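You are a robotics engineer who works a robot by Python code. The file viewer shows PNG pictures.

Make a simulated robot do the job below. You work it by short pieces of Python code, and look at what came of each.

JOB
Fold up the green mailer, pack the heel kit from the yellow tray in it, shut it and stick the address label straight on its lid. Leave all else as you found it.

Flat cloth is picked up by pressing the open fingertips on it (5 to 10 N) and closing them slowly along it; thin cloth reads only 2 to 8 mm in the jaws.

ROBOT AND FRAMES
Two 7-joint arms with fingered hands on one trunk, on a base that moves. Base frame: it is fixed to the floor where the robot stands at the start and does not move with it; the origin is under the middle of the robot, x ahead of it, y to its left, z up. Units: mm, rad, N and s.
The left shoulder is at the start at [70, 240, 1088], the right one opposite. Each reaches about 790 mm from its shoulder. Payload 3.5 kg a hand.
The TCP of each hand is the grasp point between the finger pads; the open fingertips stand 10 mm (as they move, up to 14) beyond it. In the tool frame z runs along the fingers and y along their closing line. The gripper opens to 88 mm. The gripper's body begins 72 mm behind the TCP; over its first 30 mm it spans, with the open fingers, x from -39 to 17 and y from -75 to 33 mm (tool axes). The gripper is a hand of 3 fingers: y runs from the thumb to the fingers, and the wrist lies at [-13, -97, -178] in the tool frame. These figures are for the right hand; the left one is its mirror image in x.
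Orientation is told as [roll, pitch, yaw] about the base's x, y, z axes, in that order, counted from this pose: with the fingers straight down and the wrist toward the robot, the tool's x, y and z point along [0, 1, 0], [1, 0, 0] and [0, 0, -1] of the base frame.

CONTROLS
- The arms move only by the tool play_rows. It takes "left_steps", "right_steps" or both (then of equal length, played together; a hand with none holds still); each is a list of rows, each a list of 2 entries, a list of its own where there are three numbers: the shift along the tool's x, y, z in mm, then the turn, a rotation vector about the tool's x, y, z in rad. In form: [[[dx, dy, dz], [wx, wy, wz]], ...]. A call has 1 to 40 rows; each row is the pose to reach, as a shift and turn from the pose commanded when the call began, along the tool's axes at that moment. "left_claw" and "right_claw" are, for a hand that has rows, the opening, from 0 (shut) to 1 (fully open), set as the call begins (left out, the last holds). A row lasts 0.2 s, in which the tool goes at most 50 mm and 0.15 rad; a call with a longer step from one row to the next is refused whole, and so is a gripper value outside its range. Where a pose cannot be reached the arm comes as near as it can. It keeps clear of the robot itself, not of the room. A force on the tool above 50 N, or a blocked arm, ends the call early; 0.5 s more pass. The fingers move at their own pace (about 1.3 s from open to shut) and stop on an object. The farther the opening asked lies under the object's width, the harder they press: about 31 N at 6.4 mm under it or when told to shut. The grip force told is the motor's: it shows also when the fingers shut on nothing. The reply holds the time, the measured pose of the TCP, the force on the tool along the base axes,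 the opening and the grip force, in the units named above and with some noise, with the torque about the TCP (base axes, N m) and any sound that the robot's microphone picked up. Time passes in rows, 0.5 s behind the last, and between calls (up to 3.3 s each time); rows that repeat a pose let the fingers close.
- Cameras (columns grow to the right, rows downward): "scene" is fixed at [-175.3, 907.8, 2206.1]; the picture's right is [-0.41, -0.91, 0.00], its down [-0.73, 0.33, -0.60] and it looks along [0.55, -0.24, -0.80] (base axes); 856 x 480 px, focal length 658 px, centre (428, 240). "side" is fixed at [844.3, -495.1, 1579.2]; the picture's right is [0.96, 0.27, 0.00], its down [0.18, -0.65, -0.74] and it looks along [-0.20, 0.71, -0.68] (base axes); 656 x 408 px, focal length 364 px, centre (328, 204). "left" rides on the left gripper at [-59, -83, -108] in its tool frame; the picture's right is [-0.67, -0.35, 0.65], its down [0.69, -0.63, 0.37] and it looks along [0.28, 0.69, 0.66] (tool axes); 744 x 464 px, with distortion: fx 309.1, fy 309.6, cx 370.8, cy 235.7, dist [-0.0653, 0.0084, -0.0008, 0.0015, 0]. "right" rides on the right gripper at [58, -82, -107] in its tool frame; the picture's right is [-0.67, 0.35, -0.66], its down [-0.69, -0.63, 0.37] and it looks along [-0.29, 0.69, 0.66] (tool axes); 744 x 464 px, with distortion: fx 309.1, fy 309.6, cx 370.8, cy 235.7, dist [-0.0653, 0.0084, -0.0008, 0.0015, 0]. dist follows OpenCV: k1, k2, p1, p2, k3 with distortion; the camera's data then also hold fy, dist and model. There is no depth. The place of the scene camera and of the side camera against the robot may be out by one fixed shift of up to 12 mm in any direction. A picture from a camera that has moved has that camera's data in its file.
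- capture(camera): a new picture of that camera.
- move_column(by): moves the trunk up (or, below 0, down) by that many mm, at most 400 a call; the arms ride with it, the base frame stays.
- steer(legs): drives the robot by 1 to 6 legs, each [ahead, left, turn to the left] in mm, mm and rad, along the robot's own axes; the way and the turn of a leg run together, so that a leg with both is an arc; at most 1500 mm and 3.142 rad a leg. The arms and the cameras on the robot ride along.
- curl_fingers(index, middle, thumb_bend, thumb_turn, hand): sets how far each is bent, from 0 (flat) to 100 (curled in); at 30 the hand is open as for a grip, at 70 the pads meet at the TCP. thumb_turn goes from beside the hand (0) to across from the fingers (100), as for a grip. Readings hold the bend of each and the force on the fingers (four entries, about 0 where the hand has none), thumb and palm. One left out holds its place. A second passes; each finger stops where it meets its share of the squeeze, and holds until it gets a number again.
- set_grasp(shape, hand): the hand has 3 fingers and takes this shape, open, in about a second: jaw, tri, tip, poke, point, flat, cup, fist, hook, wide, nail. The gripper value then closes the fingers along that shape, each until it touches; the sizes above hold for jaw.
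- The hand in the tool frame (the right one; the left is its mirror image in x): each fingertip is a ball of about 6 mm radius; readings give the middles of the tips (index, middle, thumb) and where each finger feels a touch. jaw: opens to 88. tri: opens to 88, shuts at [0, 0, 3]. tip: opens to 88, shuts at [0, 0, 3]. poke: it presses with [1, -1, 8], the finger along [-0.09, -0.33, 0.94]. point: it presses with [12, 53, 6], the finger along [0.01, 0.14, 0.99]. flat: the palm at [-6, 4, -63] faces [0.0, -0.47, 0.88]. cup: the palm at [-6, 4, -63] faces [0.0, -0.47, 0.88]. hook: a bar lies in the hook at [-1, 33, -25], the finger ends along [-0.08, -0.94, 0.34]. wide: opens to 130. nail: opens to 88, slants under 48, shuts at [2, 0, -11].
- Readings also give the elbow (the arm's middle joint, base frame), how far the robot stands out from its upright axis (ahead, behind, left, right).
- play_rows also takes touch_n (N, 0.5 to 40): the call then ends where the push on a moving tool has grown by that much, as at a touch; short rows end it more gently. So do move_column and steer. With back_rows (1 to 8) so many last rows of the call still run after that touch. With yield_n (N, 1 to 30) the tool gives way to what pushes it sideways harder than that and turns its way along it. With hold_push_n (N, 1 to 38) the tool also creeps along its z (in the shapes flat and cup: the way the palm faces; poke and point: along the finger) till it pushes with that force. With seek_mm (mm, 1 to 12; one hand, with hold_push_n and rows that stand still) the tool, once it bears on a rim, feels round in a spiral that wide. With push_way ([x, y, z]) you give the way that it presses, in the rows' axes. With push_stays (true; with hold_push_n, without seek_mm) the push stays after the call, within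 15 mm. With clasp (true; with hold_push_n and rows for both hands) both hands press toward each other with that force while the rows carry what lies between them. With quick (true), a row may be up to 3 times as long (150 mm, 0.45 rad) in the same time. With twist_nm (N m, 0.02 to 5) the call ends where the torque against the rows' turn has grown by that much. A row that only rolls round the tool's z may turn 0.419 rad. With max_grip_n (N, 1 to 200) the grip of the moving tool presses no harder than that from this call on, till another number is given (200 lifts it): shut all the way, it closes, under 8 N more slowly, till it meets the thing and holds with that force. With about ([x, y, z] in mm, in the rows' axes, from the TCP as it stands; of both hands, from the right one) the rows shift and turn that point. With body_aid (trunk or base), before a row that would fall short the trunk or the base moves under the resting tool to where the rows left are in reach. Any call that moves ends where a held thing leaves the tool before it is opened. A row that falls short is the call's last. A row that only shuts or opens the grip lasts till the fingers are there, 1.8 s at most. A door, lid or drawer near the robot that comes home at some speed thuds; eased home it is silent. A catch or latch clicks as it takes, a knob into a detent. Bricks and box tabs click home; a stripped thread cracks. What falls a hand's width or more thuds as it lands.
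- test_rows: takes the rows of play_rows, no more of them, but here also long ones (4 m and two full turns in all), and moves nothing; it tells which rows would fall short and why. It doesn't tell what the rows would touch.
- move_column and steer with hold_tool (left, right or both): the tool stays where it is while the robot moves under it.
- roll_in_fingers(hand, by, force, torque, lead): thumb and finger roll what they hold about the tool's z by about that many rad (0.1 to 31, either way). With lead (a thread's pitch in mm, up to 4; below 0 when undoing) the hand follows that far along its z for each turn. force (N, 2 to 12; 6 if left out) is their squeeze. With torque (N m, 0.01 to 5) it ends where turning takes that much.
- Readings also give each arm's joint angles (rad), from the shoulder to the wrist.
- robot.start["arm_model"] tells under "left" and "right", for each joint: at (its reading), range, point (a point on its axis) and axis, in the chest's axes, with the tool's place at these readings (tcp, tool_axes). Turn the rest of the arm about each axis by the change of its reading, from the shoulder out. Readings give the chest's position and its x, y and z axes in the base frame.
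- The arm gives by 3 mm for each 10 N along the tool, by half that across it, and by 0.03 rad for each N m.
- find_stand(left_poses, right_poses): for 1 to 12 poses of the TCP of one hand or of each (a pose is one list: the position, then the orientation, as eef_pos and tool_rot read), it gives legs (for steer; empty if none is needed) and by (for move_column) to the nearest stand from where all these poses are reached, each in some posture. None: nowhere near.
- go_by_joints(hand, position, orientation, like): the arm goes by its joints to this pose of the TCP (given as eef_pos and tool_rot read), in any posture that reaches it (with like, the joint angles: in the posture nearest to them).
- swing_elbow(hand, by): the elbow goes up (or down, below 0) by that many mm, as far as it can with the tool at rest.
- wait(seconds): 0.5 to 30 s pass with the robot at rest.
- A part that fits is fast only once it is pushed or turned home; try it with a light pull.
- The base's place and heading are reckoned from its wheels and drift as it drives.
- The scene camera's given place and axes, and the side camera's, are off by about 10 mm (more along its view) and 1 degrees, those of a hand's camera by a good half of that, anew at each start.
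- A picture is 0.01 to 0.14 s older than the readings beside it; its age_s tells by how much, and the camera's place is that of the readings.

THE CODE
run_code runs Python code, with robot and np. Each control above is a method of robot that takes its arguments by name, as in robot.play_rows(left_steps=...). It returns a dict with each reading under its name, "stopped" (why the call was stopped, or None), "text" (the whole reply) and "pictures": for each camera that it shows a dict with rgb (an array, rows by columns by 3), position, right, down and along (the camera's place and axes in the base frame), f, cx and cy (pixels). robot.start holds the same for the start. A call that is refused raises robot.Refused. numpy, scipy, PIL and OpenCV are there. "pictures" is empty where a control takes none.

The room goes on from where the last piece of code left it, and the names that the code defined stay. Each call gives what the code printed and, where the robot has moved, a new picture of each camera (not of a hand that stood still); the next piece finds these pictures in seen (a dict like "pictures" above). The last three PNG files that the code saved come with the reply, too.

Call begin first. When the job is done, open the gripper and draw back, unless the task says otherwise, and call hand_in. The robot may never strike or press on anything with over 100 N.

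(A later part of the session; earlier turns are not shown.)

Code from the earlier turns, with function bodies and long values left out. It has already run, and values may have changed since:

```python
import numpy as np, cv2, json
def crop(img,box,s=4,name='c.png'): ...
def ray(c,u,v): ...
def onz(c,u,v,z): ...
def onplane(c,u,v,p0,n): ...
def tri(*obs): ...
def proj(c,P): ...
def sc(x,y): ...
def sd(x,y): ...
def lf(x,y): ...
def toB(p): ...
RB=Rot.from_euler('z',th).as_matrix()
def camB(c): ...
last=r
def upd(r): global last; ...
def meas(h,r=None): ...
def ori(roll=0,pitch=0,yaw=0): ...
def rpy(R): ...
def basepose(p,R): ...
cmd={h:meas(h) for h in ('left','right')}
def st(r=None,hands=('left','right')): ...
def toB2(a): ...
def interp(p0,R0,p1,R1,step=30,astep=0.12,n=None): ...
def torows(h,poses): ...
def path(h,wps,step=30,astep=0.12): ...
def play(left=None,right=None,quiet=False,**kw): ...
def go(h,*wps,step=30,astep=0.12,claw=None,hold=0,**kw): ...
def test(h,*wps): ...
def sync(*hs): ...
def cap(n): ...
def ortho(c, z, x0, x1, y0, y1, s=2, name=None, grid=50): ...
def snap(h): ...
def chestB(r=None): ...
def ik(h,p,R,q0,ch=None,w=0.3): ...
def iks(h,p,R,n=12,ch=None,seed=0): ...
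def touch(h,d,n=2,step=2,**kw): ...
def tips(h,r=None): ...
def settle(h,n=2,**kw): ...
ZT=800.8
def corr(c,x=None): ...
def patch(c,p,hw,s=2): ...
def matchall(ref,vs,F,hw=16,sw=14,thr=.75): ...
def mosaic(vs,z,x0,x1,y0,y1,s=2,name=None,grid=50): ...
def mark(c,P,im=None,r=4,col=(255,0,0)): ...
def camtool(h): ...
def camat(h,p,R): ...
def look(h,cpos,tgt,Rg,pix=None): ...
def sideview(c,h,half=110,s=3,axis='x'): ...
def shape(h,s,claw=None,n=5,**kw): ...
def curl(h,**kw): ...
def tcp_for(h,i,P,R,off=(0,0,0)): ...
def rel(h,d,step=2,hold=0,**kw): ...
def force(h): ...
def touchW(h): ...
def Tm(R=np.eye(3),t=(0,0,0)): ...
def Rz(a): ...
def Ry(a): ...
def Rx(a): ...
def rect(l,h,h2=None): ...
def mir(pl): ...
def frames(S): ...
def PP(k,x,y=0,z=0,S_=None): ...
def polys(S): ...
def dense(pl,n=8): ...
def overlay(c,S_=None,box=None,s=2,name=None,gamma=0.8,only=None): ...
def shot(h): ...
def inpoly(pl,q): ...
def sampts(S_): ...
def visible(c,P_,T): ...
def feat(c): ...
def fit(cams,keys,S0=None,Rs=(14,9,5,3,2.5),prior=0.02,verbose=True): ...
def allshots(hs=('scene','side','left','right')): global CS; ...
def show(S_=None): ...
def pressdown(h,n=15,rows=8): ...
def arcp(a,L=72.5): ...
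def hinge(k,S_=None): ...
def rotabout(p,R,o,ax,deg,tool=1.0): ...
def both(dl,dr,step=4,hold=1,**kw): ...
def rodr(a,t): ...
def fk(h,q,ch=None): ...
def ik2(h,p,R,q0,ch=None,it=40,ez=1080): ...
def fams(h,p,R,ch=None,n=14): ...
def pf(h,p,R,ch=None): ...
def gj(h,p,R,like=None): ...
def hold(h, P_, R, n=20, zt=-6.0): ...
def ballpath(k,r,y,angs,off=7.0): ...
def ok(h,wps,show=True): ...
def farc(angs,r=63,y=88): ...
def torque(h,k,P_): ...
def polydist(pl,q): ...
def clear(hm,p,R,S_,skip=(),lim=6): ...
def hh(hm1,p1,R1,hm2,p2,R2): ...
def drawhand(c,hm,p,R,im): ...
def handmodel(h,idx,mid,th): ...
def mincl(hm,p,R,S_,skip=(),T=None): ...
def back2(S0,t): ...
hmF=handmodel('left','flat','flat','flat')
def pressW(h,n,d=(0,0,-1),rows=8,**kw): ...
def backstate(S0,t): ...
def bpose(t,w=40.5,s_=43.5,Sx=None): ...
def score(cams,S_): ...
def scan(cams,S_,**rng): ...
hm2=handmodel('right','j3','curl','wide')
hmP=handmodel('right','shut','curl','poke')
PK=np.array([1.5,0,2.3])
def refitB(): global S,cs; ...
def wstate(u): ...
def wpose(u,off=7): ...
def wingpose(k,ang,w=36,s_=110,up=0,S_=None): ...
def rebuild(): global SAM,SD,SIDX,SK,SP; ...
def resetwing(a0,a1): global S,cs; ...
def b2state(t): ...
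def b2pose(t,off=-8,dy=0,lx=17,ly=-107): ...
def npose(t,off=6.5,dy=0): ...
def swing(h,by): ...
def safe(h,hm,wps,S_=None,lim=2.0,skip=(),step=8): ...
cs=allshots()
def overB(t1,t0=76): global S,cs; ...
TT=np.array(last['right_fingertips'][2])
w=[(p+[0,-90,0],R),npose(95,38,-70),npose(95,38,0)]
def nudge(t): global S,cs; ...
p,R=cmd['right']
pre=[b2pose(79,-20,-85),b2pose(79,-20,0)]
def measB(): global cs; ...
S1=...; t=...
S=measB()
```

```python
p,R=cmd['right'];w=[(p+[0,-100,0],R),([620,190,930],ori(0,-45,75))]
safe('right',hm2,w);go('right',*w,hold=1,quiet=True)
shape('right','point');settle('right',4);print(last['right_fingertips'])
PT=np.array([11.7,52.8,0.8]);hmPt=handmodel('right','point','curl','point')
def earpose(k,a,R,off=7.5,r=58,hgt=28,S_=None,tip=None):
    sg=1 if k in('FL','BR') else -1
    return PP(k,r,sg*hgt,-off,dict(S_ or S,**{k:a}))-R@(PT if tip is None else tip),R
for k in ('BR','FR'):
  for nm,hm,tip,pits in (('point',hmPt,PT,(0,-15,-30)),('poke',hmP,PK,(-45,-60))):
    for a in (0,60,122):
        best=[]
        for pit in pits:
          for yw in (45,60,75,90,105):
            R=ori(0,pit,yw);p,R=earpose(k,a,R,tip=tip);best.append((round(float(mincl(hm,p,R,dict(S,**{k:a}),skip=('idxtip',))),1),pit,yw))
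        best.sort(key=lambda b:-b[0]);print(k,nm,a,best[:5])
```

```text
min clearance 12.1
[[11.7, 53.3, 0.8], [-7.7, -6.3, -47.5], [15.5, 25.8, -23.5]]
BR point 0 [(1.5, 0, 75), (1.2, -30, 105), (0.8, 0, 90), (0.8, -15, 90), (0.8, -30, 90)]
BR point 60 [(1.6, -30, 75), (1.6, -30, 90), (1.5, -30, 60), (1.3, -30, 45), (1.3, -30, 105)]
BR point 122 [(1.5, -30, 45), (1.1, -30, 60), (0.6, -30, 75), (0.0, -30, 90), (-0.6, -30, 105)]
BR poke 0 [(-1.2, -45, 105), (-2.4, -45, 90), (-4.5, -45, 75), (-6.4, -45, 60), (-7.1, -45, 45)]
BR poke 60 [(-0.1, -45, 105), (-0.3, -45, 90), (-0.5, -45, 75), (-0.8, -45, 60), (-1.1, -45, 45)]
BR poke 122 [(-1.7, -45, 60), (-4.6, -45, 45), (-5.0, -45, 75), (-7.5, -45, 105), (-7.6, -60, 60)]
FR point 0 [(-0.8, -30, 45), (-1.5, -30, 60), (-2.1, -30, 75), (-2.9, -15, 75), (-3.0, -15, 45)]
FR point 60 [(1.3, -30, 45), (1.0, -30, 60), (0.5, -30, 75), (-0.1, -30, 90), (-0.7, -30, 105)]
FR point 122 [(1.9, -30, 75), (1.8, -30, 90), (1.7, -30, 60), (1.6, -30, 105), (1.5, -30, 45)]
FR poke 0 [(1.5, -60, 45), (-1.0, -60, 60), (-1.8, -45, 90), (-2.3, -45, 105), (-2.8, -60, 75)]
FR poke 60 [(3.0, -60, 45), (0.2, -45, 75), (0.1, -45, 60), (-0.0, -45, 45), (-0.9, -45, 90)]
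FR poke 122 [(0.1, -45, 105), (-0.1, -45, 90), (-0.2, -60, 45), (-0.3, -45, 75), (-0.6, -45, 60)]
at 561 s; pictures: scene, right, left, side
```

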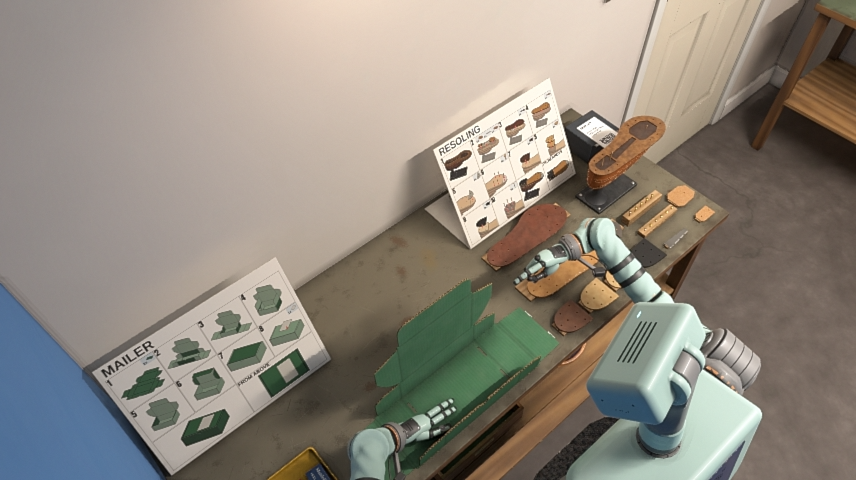

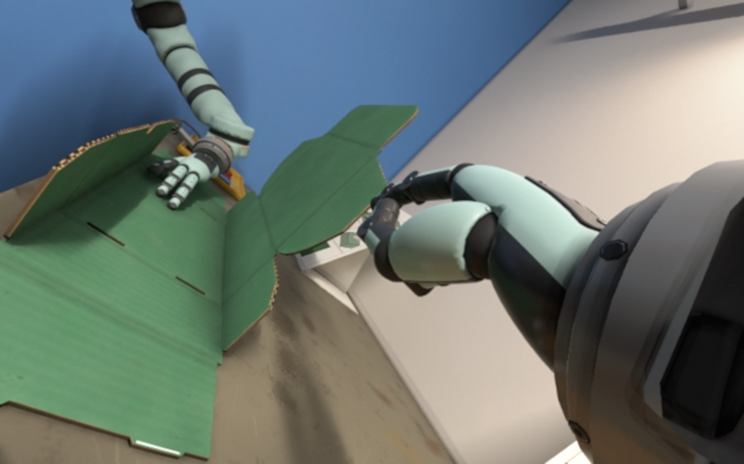

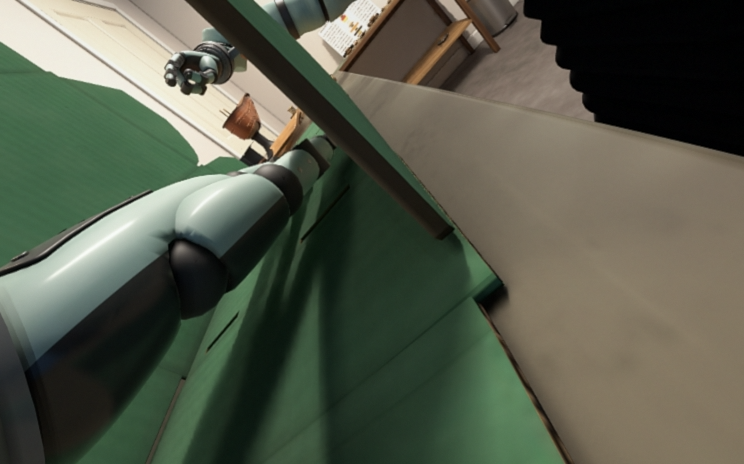

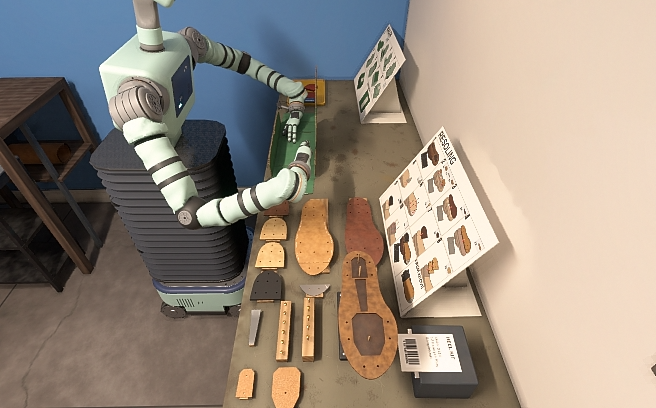

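```python
print(S)
st()
allshots(['scene','side','left','right'])
show(S)
```

```text
crop (img, box, s=4, name='c.png')
ray (c, u, v)
onz (c, u, v, z)
onplane (c, u, v, p0, n)
tri (*obs)
proj (c, P)
sc (x, y)
sd (x, y)
lf (x, y)
toB (p)
camB (c)
upd (r)
meas (h, r=None)
ori (roll=0, pitch=0, yaw=0)
rpy (R)
basepose (p, R)
st (r=None, hands=('left', 'right'))
toB2 (a)
interp (p0, R0, p1, R1, step=30, astep=0.12, n=None)
torows (h, poses)
path (h, wps, step=30, astep=0.12)
play (left=None, right=None, quiet=False, **kw)
go (h, *wps, step=30, astep=0.12, claw=None, hold=0, **kw)
test (h, *wps)
sync (*hs)
cap (n)
ortho (c, z, x0, x1, y0, y1, s=2, name=None, grid=50)
snap (h)
chestB (r=None)
fk (h, q, ch=None)
least_squares (fun, x0, jac='2-point', bounds=(-inf, inf), method='trf', ftol=1e-08, xtol=1e-08, gtol=1e-08, x_scale=None, loss='linear', f_scale=1.0, diff_step=None, tr_solver=None, tr_options=None, jac_sparsity=None, max_nfev=None, verbose=0, args=(), kwargs=None, callback=None, workers=None)
ik (h, p, R, q0, ch=None, w=0.3)
iks (h, p, R, n=12, ch=None, seed=0)
touch (h, d, n=2, step=2, **kw)
tips (h, r=None)
settle (h, n=2, **kw)
corr (c, x=None)
patch (c, p, hw, s=2)
matchall (ref, vs, F, hw=16, sw=14, thr=0.75)
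res (x)
mosaic (vs, z, x0, x1, y0, y1, s=2, name=None, grid=50)
mark (c, P, im=None, r=4, col=(255, 0, 0))
camtool (h)
camat (h, p, R)
look (h, cpos, tgt, Rg, pix=None)
shot (h)
sideview (c, h, half=110, s=3, axis='x')
shape (h, s, claw=None, n=5, **kw)
curl (h, **kw)
tcp_for (h, i, P, R, off=(0, 0, 0))
rel (h, d, step=2, hold=0, **kw)
force (h)
touchW (h)
Tm (R=array([[1., 0., 0.],
       [0., 1., 0.],
       [0., 0., 1.]]), t=(0, 0, 0))
Rz (a)
Ry (a)
Rx (a)
rect (l, h, h2=None)
mir (pl)
frames (S)
PP (k, x, y=0, z=0, S_=None)
polys (S)
dense (pl, n=8)
overlay (c, S_=None, box=None, s=2, name=None, gamma=0.8, only=None)
f (x)
map_coordinates (input, coordinates, output=None, order=3, mode='constant', cval=0.0, prefilter=True)
gaussian_filter (input, sigma, order=0, output=None, mode='reflect', cval=0.0, truncate=4.0, *, radius=None, axes=None)
inpoly (pl, q)
sampts (S_)
visible (c, P_, T)
feat (c)
fit (cams, keys, S0=None, Rs=(14, 9, 5, 3, 2.5), prior=0.02, verbose=True)
allshots (hs=('scene', 'side', 'left', 'right'))
show (S_=None)
pressdown (h, n=15, rows=8)
arcp (a, L=72.5)
hinge (k, S_=None)
rotabout (p, R, o, ax, deg, tool=1.0)
both (dl, dr, step=4, hold=1, **kw)
rodr (a, t)
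ik2 (h, p, R, q0, ch=None, it=40, ez=1080)
fams (h, p, R, ch=None, n=14)
pf (h, p, R, ch=None)
gj (h, p, R, like=None)
hold (h, P_, R, n=20, zt=-6.0)
ballpath (k, r, y, angs, off=7.0)
ok (h, wps, show=True)
farc (angs, r=63, y=88)
torque (h, k, P_)
handmodel (h, idx, mid, th)
polydist (pl, q)
clear (hm, p, R, S_, skip=(), lim=6)
hh (hm1, p1, R1, hm2, p2, R2)
drawhand (c, hm, p, R, im)
backstate (S0, t)
mincl (hm, p, R, S_, skip=(), T=None)
back2 (S0, t)
pressW (h, n, d=(0, 0, -1), rows=8, **kw)
bpose (t, w=40.5, s_=43.5, Sx=None)
_fit (cams, keys, S0=None, Rs=(14, 9, 5, 3, 2.5), prior=0.02, verbose=True)
score (cams, S_)
scan (cams, S_, **rng)
b2state (t)
b2pose (t, off=-8, dy=0, lx=17, ly=-107)
wstate (u)
wpose (u, off=7)
refitB ()
wingpose (k, ang, w=36, s_=110, up=0, S_=None)
rebuild ()
resetwing (a0, a1)
npose (t, off=6.5, dy=0)
nudge (t)
swing (h, by)
safe (h, hm, wps, S_=None, lim=2.0, skip=(), step=8)
overB (t1, t0=76)
measB ()
{'F': 89, 'B': 88.86046720768155, 'FL': 0.0, 'FR': 0.0, 'BL': 0.0, 'BR': 0.0, 'lid': 0.5246972012159601, 'T': 0, 'WL': 0, 'WR': -3.3766767466414467, 'L': 0.0, 'R': 0.0, 'Lr': 0.0, 'Rr': 0.0, 'Li': 0.0, 'Ri': 0.0, 'x': 559.7032346636303, 'y': 452.87923718458615, 'yaw': 0.13117348064298068, 'z': 802.2, 'pitch': 0.0, 'roll': 0.0}
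t=560.9 stopped=None robotB [110.  397.7  -0.1] out [530.0, 249.0, 540.0, 457.0] trunk [-205.0, 250.0]
  left p [540.8 563.  763. ] rpy [  0.3 -18.  -89.7] F [-0.5  0.4 18.4] open 80.5 gf 0.0 ff [1.7, 16.5, 0.0, 0.0, 0.0, 0.0] elb [313.9 855.3 972.1]
  right p [620.8 190.  931.4] rpy [  0.2 -44.7  74.9] F [ 1.   0.4 -0.6] open 0.1 gf 0.0 ff [0.0, 0.1, 0.0, 0.1, 0.0, 0.1] elb [311.8   2.5 892.1]
  >> right joints allow a turn about the tool's z of: [2.618, -1.047]
at 561 s; pictures: a.png, b.png, c.png
```

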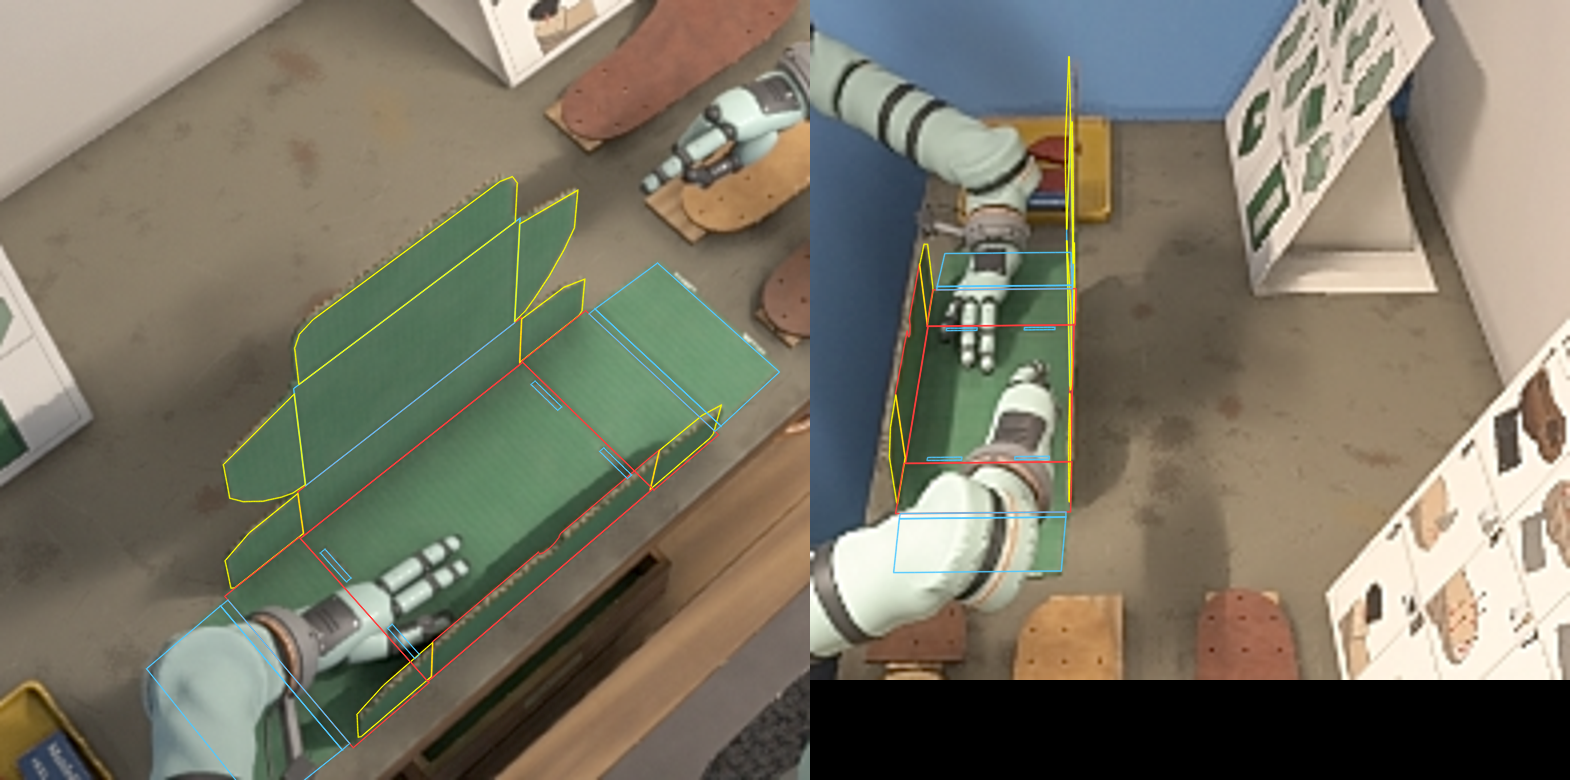

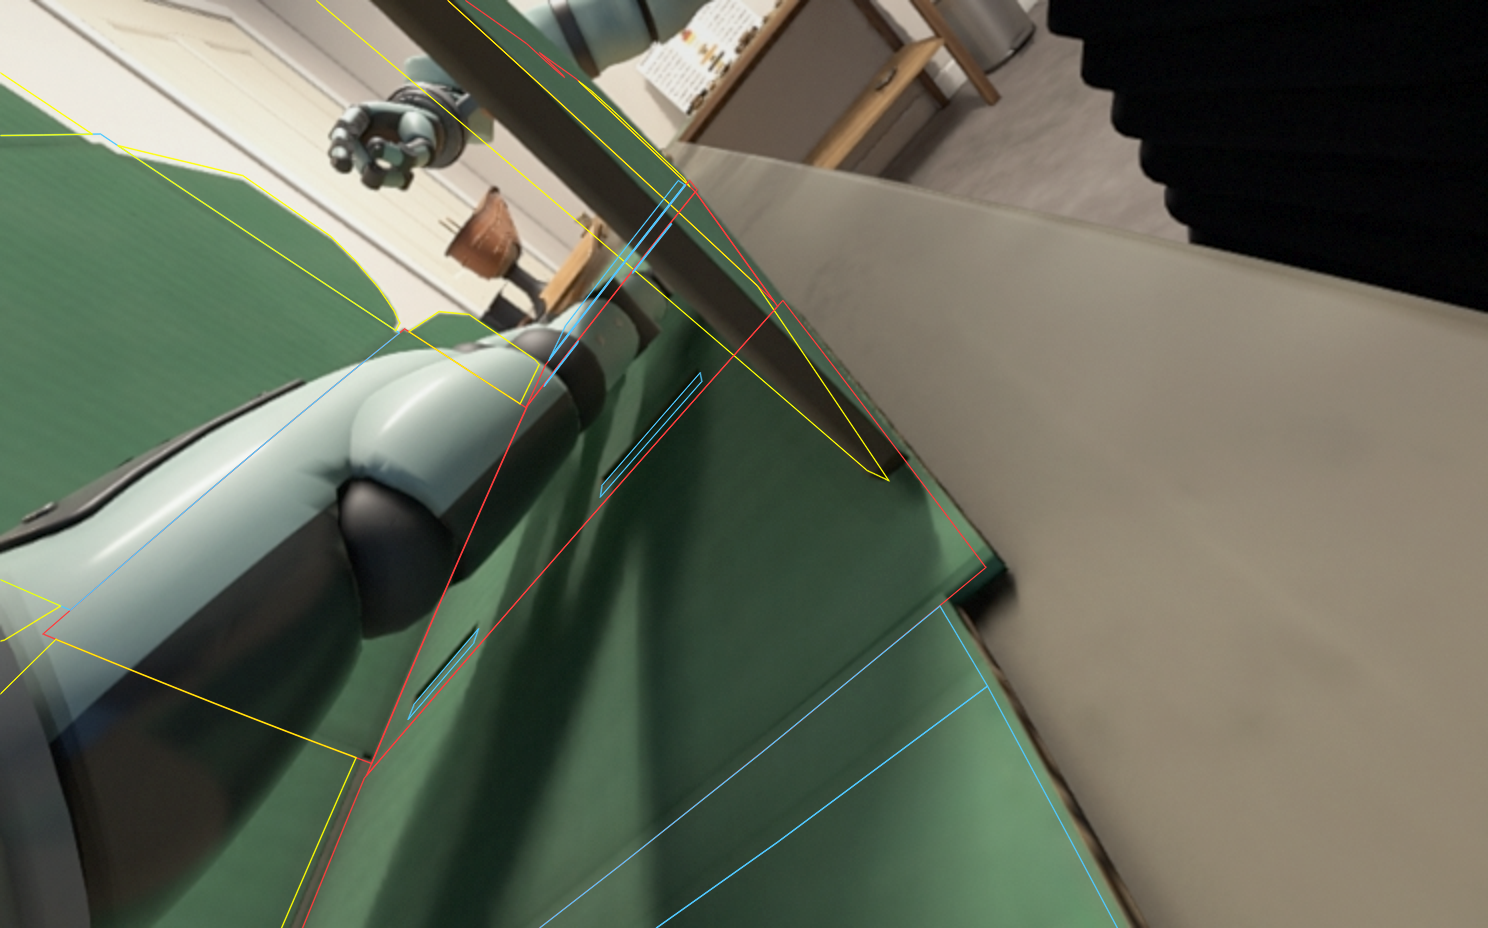

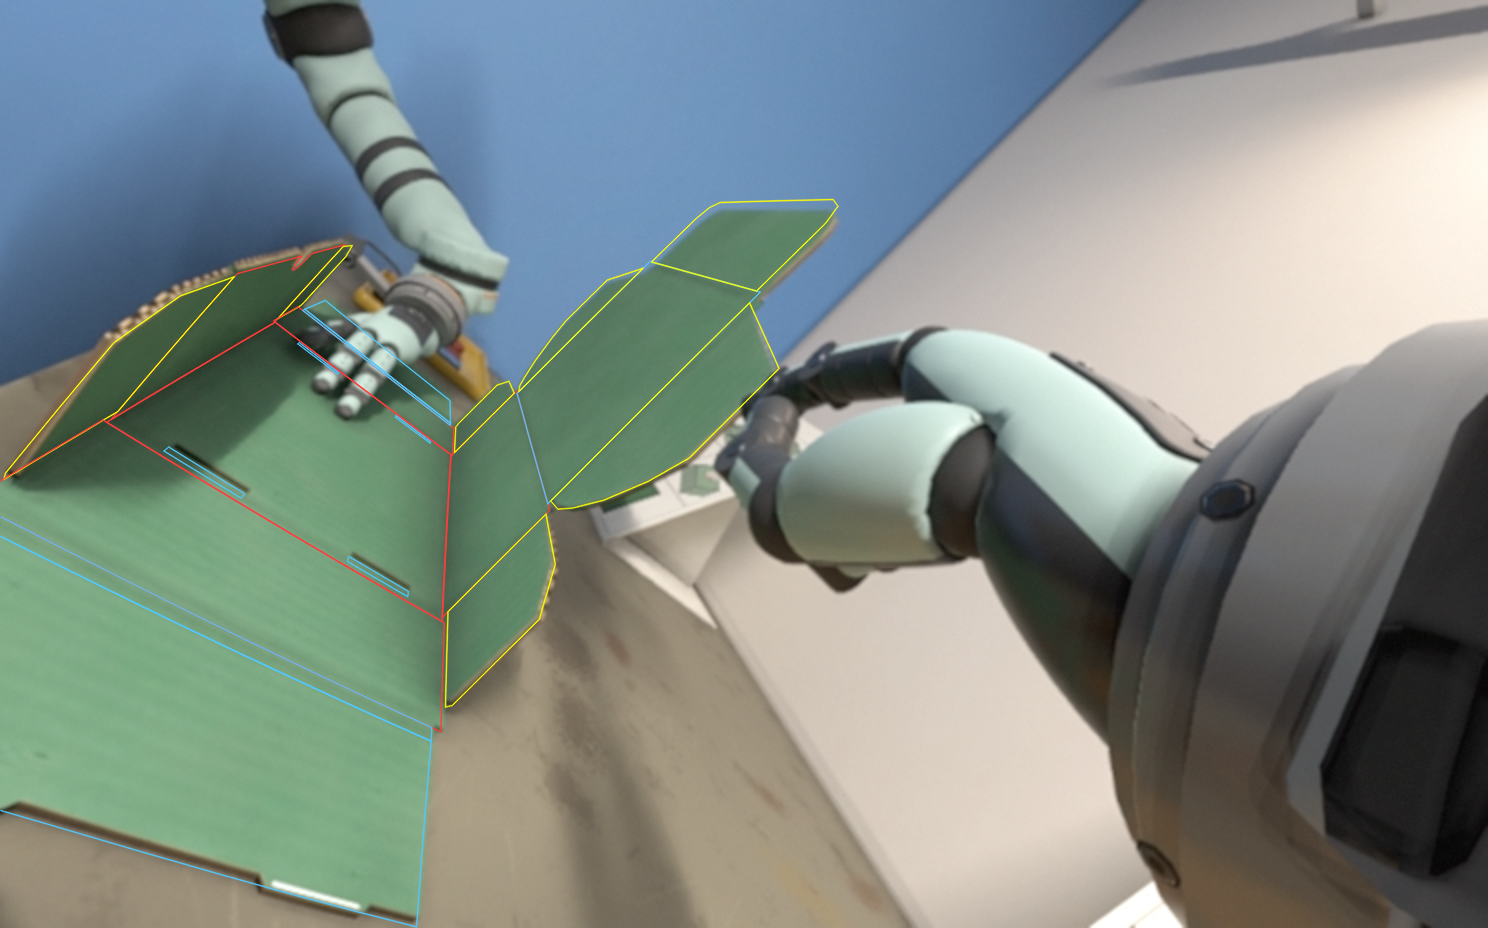

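```python
def earR(k,a,tab):
    A=[t[0] for t in tab];return ori(*[np.interp(a,A,[t[1][i] for t in tab]) for i in range(3)])
tabBR=[(-10,(0,-30,100)),(0,(0,-30,100)),(60,(0,-30,75)),(122,(0,-30,55))]
for a in (-8,0,15,30,45,60,75,90,105,122):
    p,R=earpose('BR',a,earR('BR',a,tabBR),hgt=25)
    Sx=dict(S,BR=max(a,0))
    print(a,np.round(p),clear(hmPt,p,R,Sx,lim=10),hh(hmPt,p,R,hmF,*meas('left')))
sync('right')
p0,R0=earpose('BR',-8,earR('BR',-8,tabBR),hgt=25)
wps=[(p0+[5,-30,40],R0),(p0,R0)]
safe('right',hmPt,wps)
print(ok('right',wps+[earpose('BR',a,earR('BR',a,tabBR),hgt=25) for a in range(0,123,10)]))
print(last['right_fingertips'])
```

```text
-8 [670. 240. 801.] {'idx/BR': 9.0, 'idxtip/BR': 8.0} (215.6, 'idxtip', 'midtip')
0 [662. 238. 801.] {'idx/BR': 1.0, 'idxtip/BR': -0.0} (213.7, 'idxtip', 'midtip')
15 [642. 237. 802.] {'idx/BR': 1.3, 'idxtip/BR': -0.1} (207.9, 'idxtip', 'midtip')
30 [622. 239. 802.] {'idx/BR': 1.4, 'idxtip/BR': -0.1} (199.5, 'idxtip', 'midtip')
45 [604. 246. 802.] {'idx/BR': 1.6, 'idxtip/BR': -0.2} (188.7, 'idxtip', 'midtip')
60 [588. 257. 802.] {'idx/BR': 1.6, 'idxtip/BR': -0.3} (175.9, 'idxtip', 'midtip')
75 [576. 270. 803.] {'idx/BR': 1.7, 'idxtip/BR': -0.3} (161.5, 'idxtip', 'midtip')
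90 [568. 285. 803.] {'idx/BR': 1.6, 'idxtip/BR': -0.4} (146.5, 'idxtip', 'midtip')
105 [564. 301. 803.] {'idx/BR': 1.5, 'idxtip/BR': -0.4} (131.6, 'idxtip', 'midtip')
122 [565. 320. 803.] {'idx/BR': 1.3, 'idxtip/BR': -0.5} (116.7, 'idxtip', 'midtip')
min clearance 8.0
True
[[11.7, 53.3, 0.8], [-7.7, -6.3, -47.5], [15.5, 25.8, -23.5]]
at 561 s; pictures: scene, side
```

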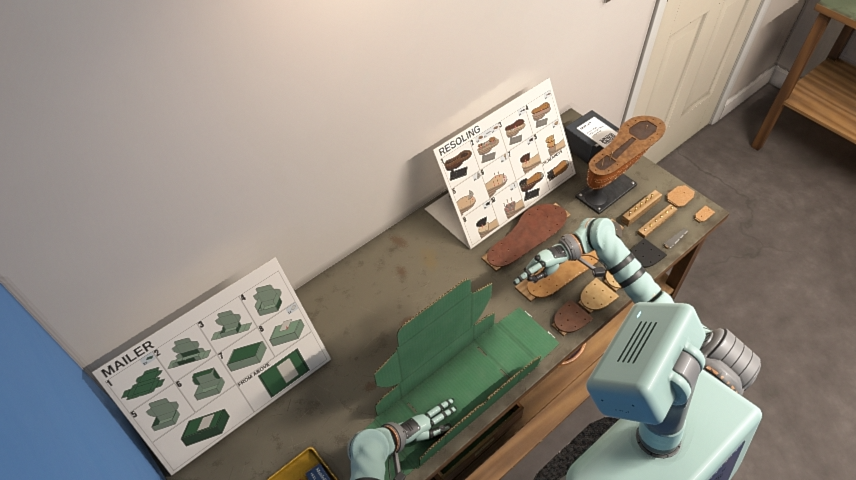

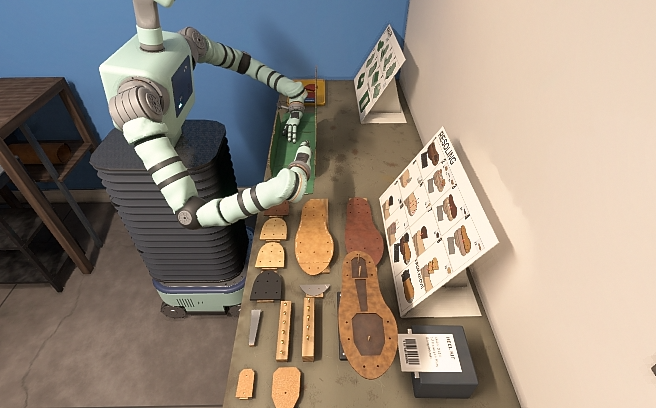

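```python
OBS={'soles':((470,900),(-150,166),ZT+28),'tray':((495,675),(815,1080),ZT+32),'cardR':((795,1042),(-330,155),ZT+330),'cardM':((815,1042),(628,1080),ZT+330)}
def obs(hm,p,R):
    P_,nm=hm;W=p+P_[:,:3]@R.T;best=(999,'','')
    for k,(xr,yr,zt) in OBS.items():
        d=np.linalg.norm(np.c_[np.maximum(np.maximum(xr[0]-W[:,0],W[:,0]-xr[1]),0),np.maximum(np.maximum(yr[0]-W[:,1],W[:,1]-yr[1]),0),np.maximum(W[:,2]-zt,0)],axis=1)-P_[:,3]
        if d.min()<best[0]: best=(round(float(d.min()),1),k,str(nm[d.argmin()]))
    return best
def safe(h,hm,wps,S_=None,lim=2.0,skip=(),step=8,olim=6):
    ps=path(h,wps,step=step,astep=.06)
    m=min(mincl(hm,p,R,S_ or S,skip=skip) for p,R in ps);o=min(obs(hm,p,R) for p,R in ps);print('min clearance',round(m,1),o);assert m>lim and o[0]>olim
    assert ok(h,wps)
for pit in (-30,-25,-20):
  tab=[(-10,(0,pit,100)),(0,(0,pit,100)),(60,(0,pit,75)),(122,(0,-30,55))]
  for a in (-8,0,30,60,90,122):
    p,R=earpose('BR',a,earR('BR',a,tab),hgt=25)
    print(pit,a,np.round(p),clear(hmPt,p,R,dict(S,BR=max(a,0)),lim=12),obs(hmPt,p,R))
```

```text
-30 -8 [670. 240. 801.] {'idx/BR': 9.0, 'idxtip/BR': 8.0} (9.7, 'soles', 'cam')
-30 0 [662. 238. 801.] {'idx/BR': 1.0, 'idxtip/BR': -0.0} (9.9, 'soles', 'cam')
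-30 30 [622. 239. 802.] {'idx/BR': 1.4, 'idxtip/BR': -0.1} (10.5, 'soles', 'cam')
-30 60 [588. 257. 802.] {'idx/BR': 1.6, 'idxtip/BR': -0.3} (10.9, 'soles', 'cam')
-30 90 [568. 285. 803.] {'idx/BR': 1.6, 'idxtip/BR': -0.4} (20.3, 'soles', 'flange')
-30 122 [565. 320. 803.] {'idx/BR': 1.3, 'idxtip/BR': -0.5} (36.0, 'soles', 'wrist')
-25 -8 [670. 238. 805.] {'idx/BR': 8.9, 'idxtip/BR': 8.0} (23.8, 'soles', 'thm')
-25 0 [662. 236. 805.] {'idx/BR': 0.9, 'idxtip/BR': -0.0} (22.7, 'soles', 'thm')
-25 30 [622. 237. 806.] {'idx/BR': 1.0, 'idxtip/BR': -0.1} (23.7, 'soles', 'thm')
-25 60 [587. 255. 807.] {'idx/BR': 0.9, 'idxtip/BR': -0.2} (26.9, 'soles', 'cam')
-25 90 [568. 284. 805.] {'idx/BR': 1.1, 'idxtip/BR': -0.4} (27.7, 'soles', 'flange')
-25 122 [565. 320. 803.] {'idx/BR': 1.3, 'idxtip/BR': -0.5} (36.0, 'soles', 'wrist')
-20 -8 [670. 236. 810.] {'idx/BR': 8.7, 'idxtip/BR': 8.0} (29.9, 'soles', 'thm')
-20 0 [662. 235. 810.] {'idx/BR': 0.7, 'idxtip/BR': -0.0} (28.7, 'soles', 'thm')
-20 30 [622. 235. 810.] {'idx/BR': 0.5, 'idxtip/BR': -0.1} (30.0, 'soles', 'thm')
-20 60 [587. 253. 811.] {'idx/BR': 0.2, 'idxtip/BR': -0.2} (42.5, 'soles', 'cam')
-20 90 [567. 283. 807.] {'idx/BR': 0.7, 'idxtip/BR': -0.4} (35.1, 'soles', 'flange')
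-20 122 [565. 320. 803.] {'idx/BR': 1.3, 'idxtip/BR': -0.5} (36.0, 'soles', 'wrist')
at 561 s; pictures: none, as the robot has not moved
```

```python
tabBR=[(-10,(0,-25,100)),(0,(0,-25,100)),(60,(0,-25,75)),(122,(0,-30,55))]
def ep(k,a,tab,hgt=25,**kw): return earpose(k,a,earR(k,a,tab),hgt=hgt,**kw)
p0,R0=ep('BR',-8,tabBR)
wps=[(p0+[5,-30,60],R0),(p0+[3,-20,0],R0),(p0,R0)]
safe('right',hmPt,wps)
go('right',*wps,step=20,hold=2)
print(tips('right')[0],PP('BR',58,25,-7.5,dict(S,BR=-8)))
for a0,a1 in ((-8,10),(10,35),(35,60)):
    play(right=[ep('BR',a,tabBR) for a in np.linspace(a0,a1,6)[1:]]+[ep('BR',a1,tabBR)]*2)
allshots();S2=scan([CS['scene'],CS['right'],CS['left']],S,BR=(30,80));S2=fit(list(CS.values()),['BR','B','lid'],S2,Rs=(5,3,2.5));show(S2)
```

```text
min clearance 8.0 (8.4, 'soles', 'thm')
t=563.6 stopped=None robotB [110.  397.7  -0.1] out [660.0, 249.0, 540.0, 388.0] trunk [-205.0, 250.0]
  right p [671.2 238.1 804.7] rpy [  0.1 -25.2  99.9] F [ 0.1 -0.4 -0.6] open 0.1 gf 0.0 ff [0.0, 0.0, 0.0, 0.0, 0.1, 0.0] elb [420.1  68.9 953.7]
  >> right joints allow a turn about the tool's z of: [3.142, -0.349]
[651.3 283.9 826.6] [650.3 283.4 826.9]
t=565.5 stopped=None robotB [110.  397.7  -0.1] out [626.0, 249.0, 540.0, 413.0] trunk [-205.0, 250.0]
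  right p [648.  236.  806.4] rpy [ -0.  -24.9  95.9] F [0.4 0.1 0.5] open 80.7 gf 0.0 ff [0.6, 0.0, 0.1, 0.0, 0.0, 0.1] elb [391.4  48.3 928.4]
  >> right joints allow a turn about the tool's z of: [3.142, -3.142]
t=567.3 stopped=None robotB [110.  397.7  -0.1] out [560.0, 249.0, 540.0, 433.0] trunk [-205.0, 250.0]
  right p [614.7 239.8 807.3] rpy [  0.1 -25.1  85.3] F [ 0.4 -0.7 -0.1] open 80.7 gf 0.2 ff [1.0, 0.0, 0.1, 0.0, 0.1, 0.0] elb [331.1  28.  889.8]
  >> right joints allow a turn about the tool's z of: [2.618, -3.316]
t=569.2 stopped=None robotB [110.  397.7  -0.1] out [504.0, 249.0, 540.0, 427.0] trunk [-205.0, 250.0]
  right p [586.9 254.9 807.6] rpy [  0.5 -25.2  74.9] F [ 1.2 -0.6  0.6] open 0.2 gf 0.0 ff [0.9, 0.0, 0.0, 0.1, 0.1, 0.0] elb [284.6  33.8 863.3]
  >> right joints allow a turn about the tool's z of: [1.745, -3.665]
scan {'BR': 66.0}
fit {'BR': 63.8, 'B': 92.2, 'lid': -0.8} med 0.54 n 1708 {'BR': 100, 'B': 178, 'lid': 107}
at 569 s; pictures: scene, right, side, a.png, b.png, c.png
```

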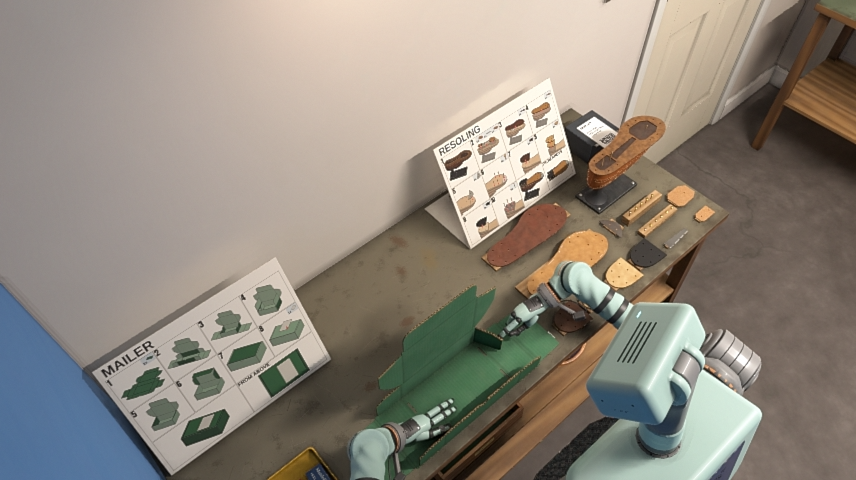

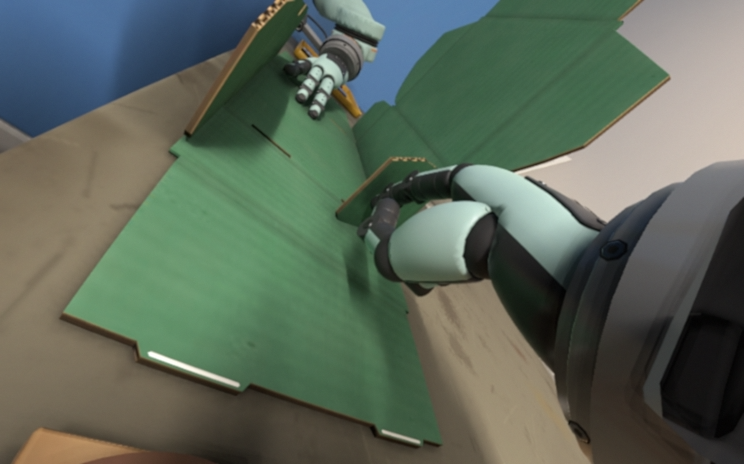

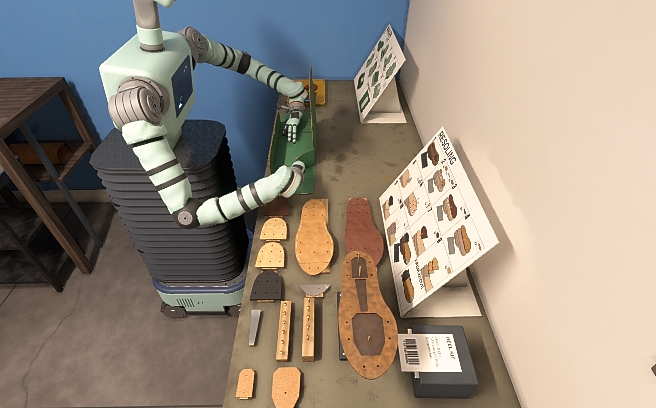

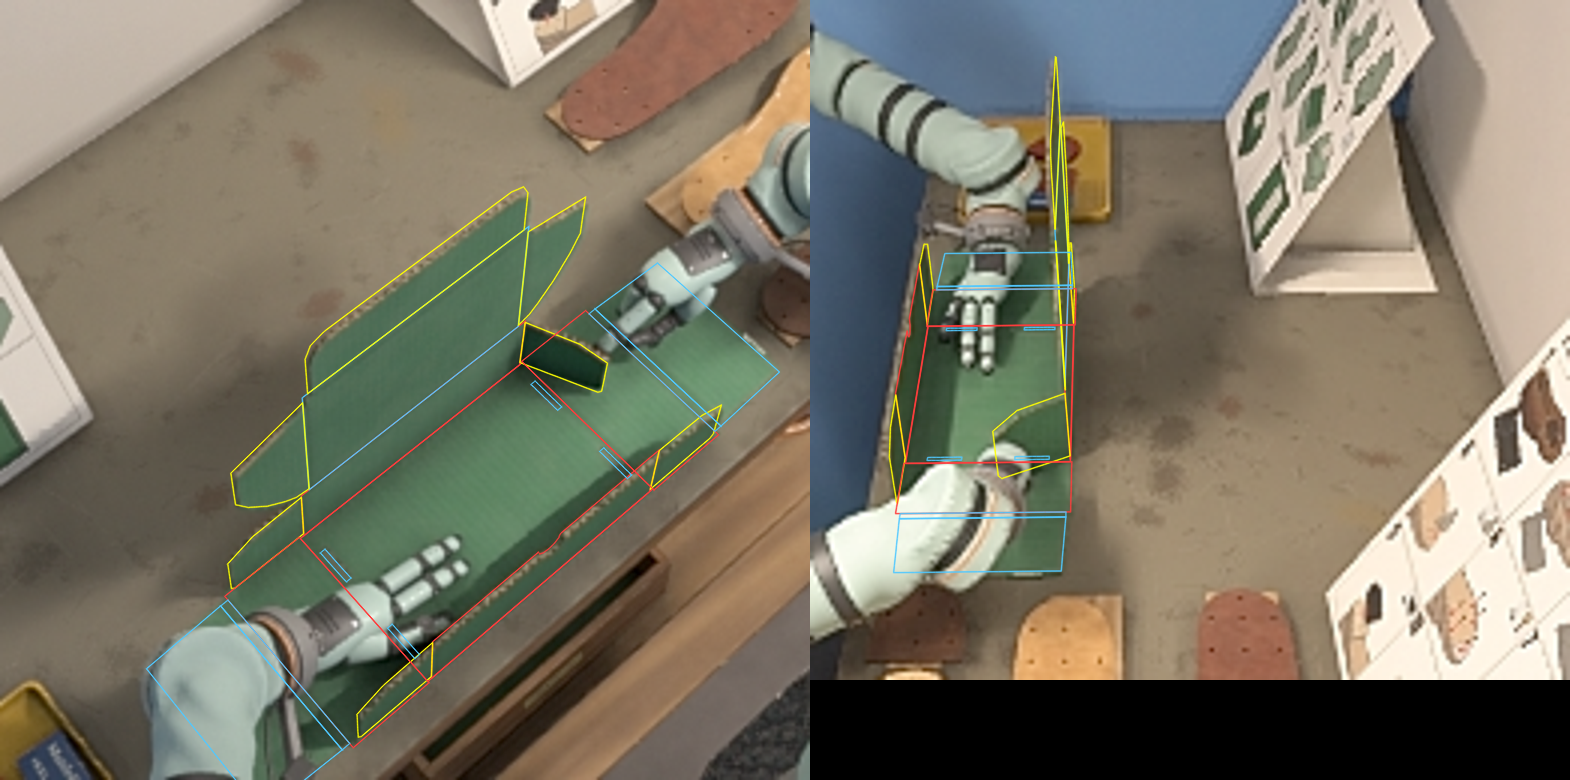

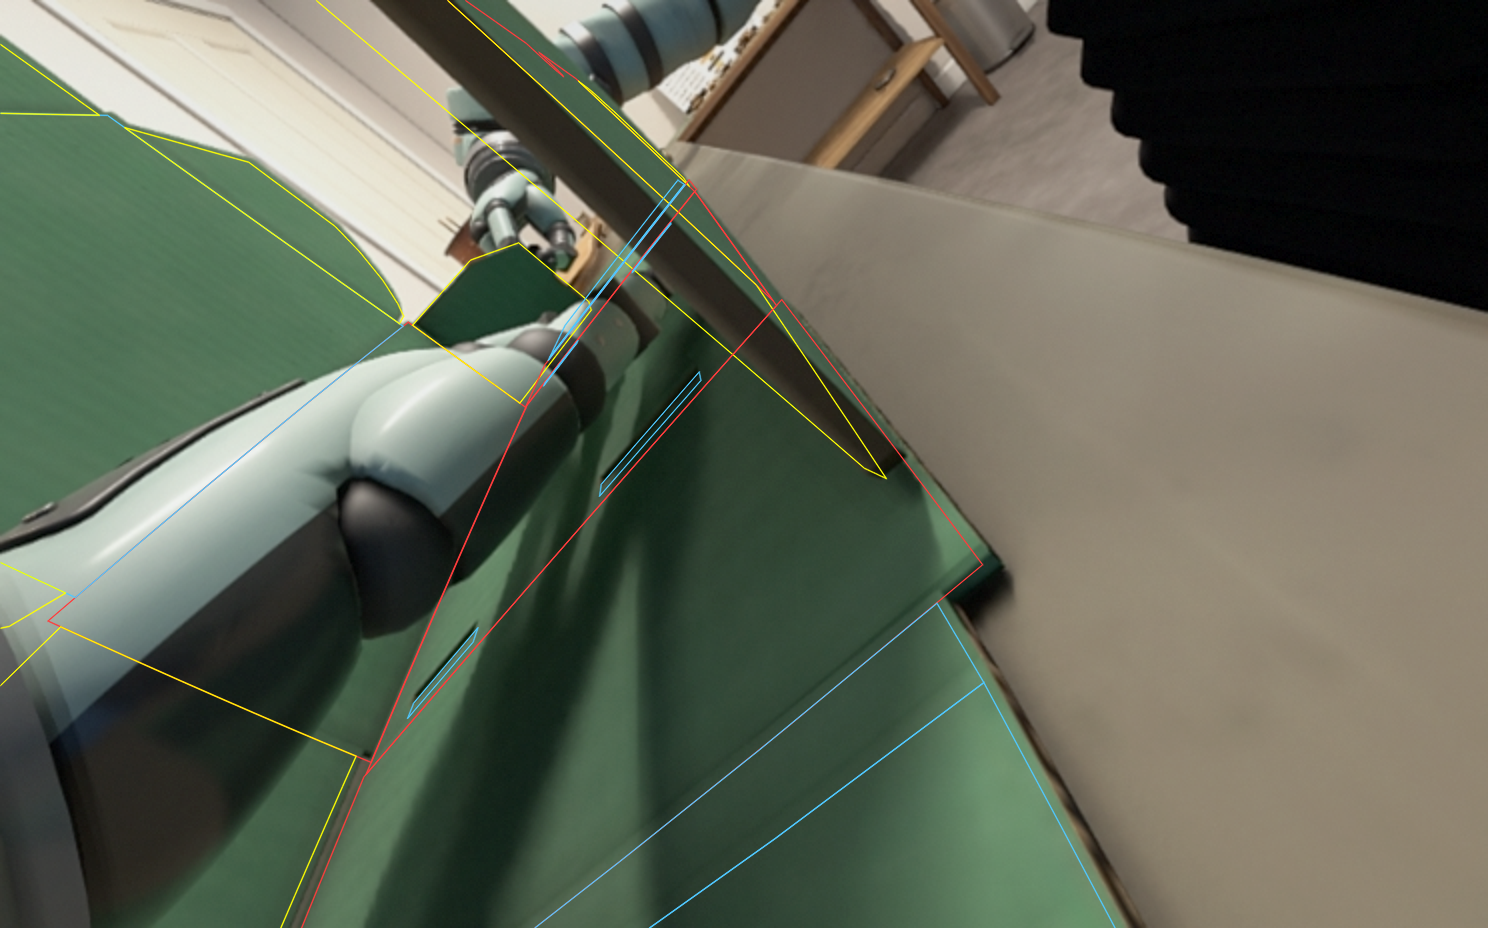

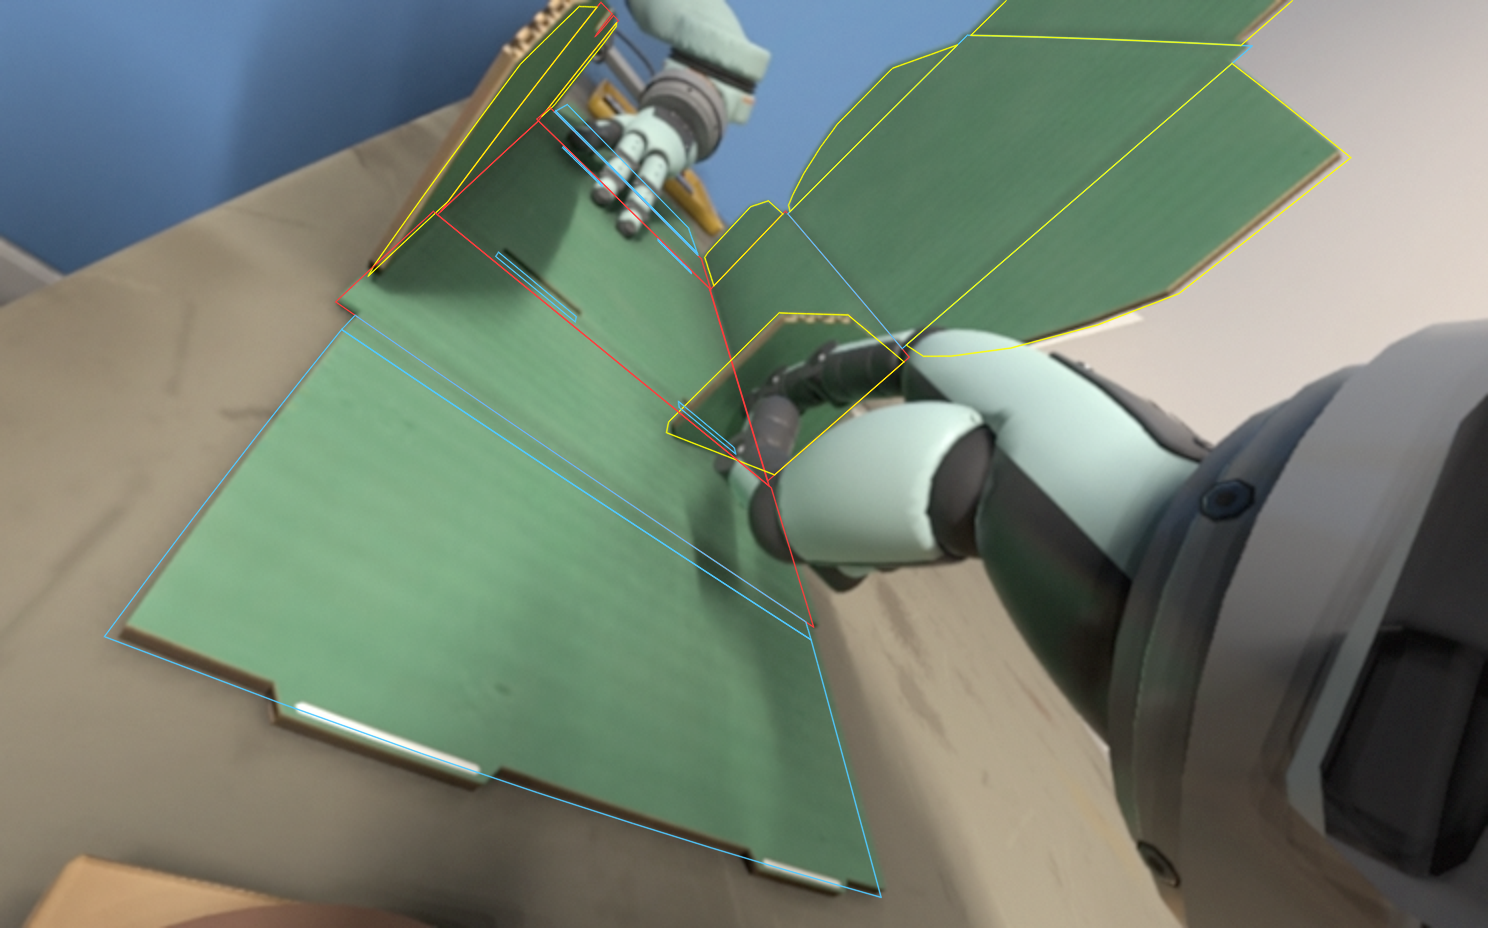

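```python
S=dict(S2,B=91.5,lid=0)
swing('right',60)
play(right=[ep('BR',a,tabBR) for a in np.linspace(60,114,11)[1:]]+[ep('BR',114,tabBR)]*3)
allshots(['scene','right','left']);S2=scan(list(CS.values()),S,BR=(95,135));S2=fit(list(CS.values()),['BR','B','lid'],S2,Rs=(5,3,2.5))
play(right=[ep('BR',a,tabBR) for a in np.linspace(114,55,11)[1:]]+[ep('BR',55,tabBR)]*2)
allshots();S2=scan([CS['scene'],CS['right'],CS['left']],S2,BR=(60,110));S2=fit(list(CS.values()),['BR','B','lid'],S2,Rs=(5,3,2.5));show(S2)
```

```text
elbow [301.7 -39.9 921.3]
t=573.2 stopped=None robotB [110.  397.7  -0.1] out [498.0, 249.0, 540.0, 481.0] trunk [-205.0, 250.0]
  right p [560.7 310.8 801.4] rpy [  0.  -29.6  57.4] F [ 0.1 -1.2  0.8] open 0.2 gf 0.0 ff [0.7, 0.1, 0.1, 0.0, 0.0, 0.0] elb [252.3 -11.3 879.7]
  >> right joints allow a turn about the tool's z of: [1.047, -5.76]
scan {'BR': 122.0}
fit {'BR': 119.1, 'B': 91.1, 'lid': -0.1} med 0.56 n 1049 {'BR': 53, 'B': 98, 'lid': 70}
t=576.1 stopped=None robotB [110.  397.7  -0.1] out [511.0, 249.0, 540.0, 511.0] trunk [-205.0, 250.0]
  right p [590.2 253.  805.1] rpy [  0.2 -25.4  76.8] F [ 1.   0.5 -0.8] open 0.2 gf 0.0 ff [0.1, 0.1, 0.1, 0.0, 0.1, 0.0] elb [306.8 -40.  926.8]
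  >> right joints allow a turn about the tool's z of: [2.618, -3.491]
scan {'BR': 70.5}
fit {'BR': 70.7, 'B': 90.8, 'lid': 1.1} med 0.61 n 1600 {'BR': 100, 'B': 154, 'lid': 94}
at 576 s; pictures: scene, right, side, a.png, b.png, c.png
```

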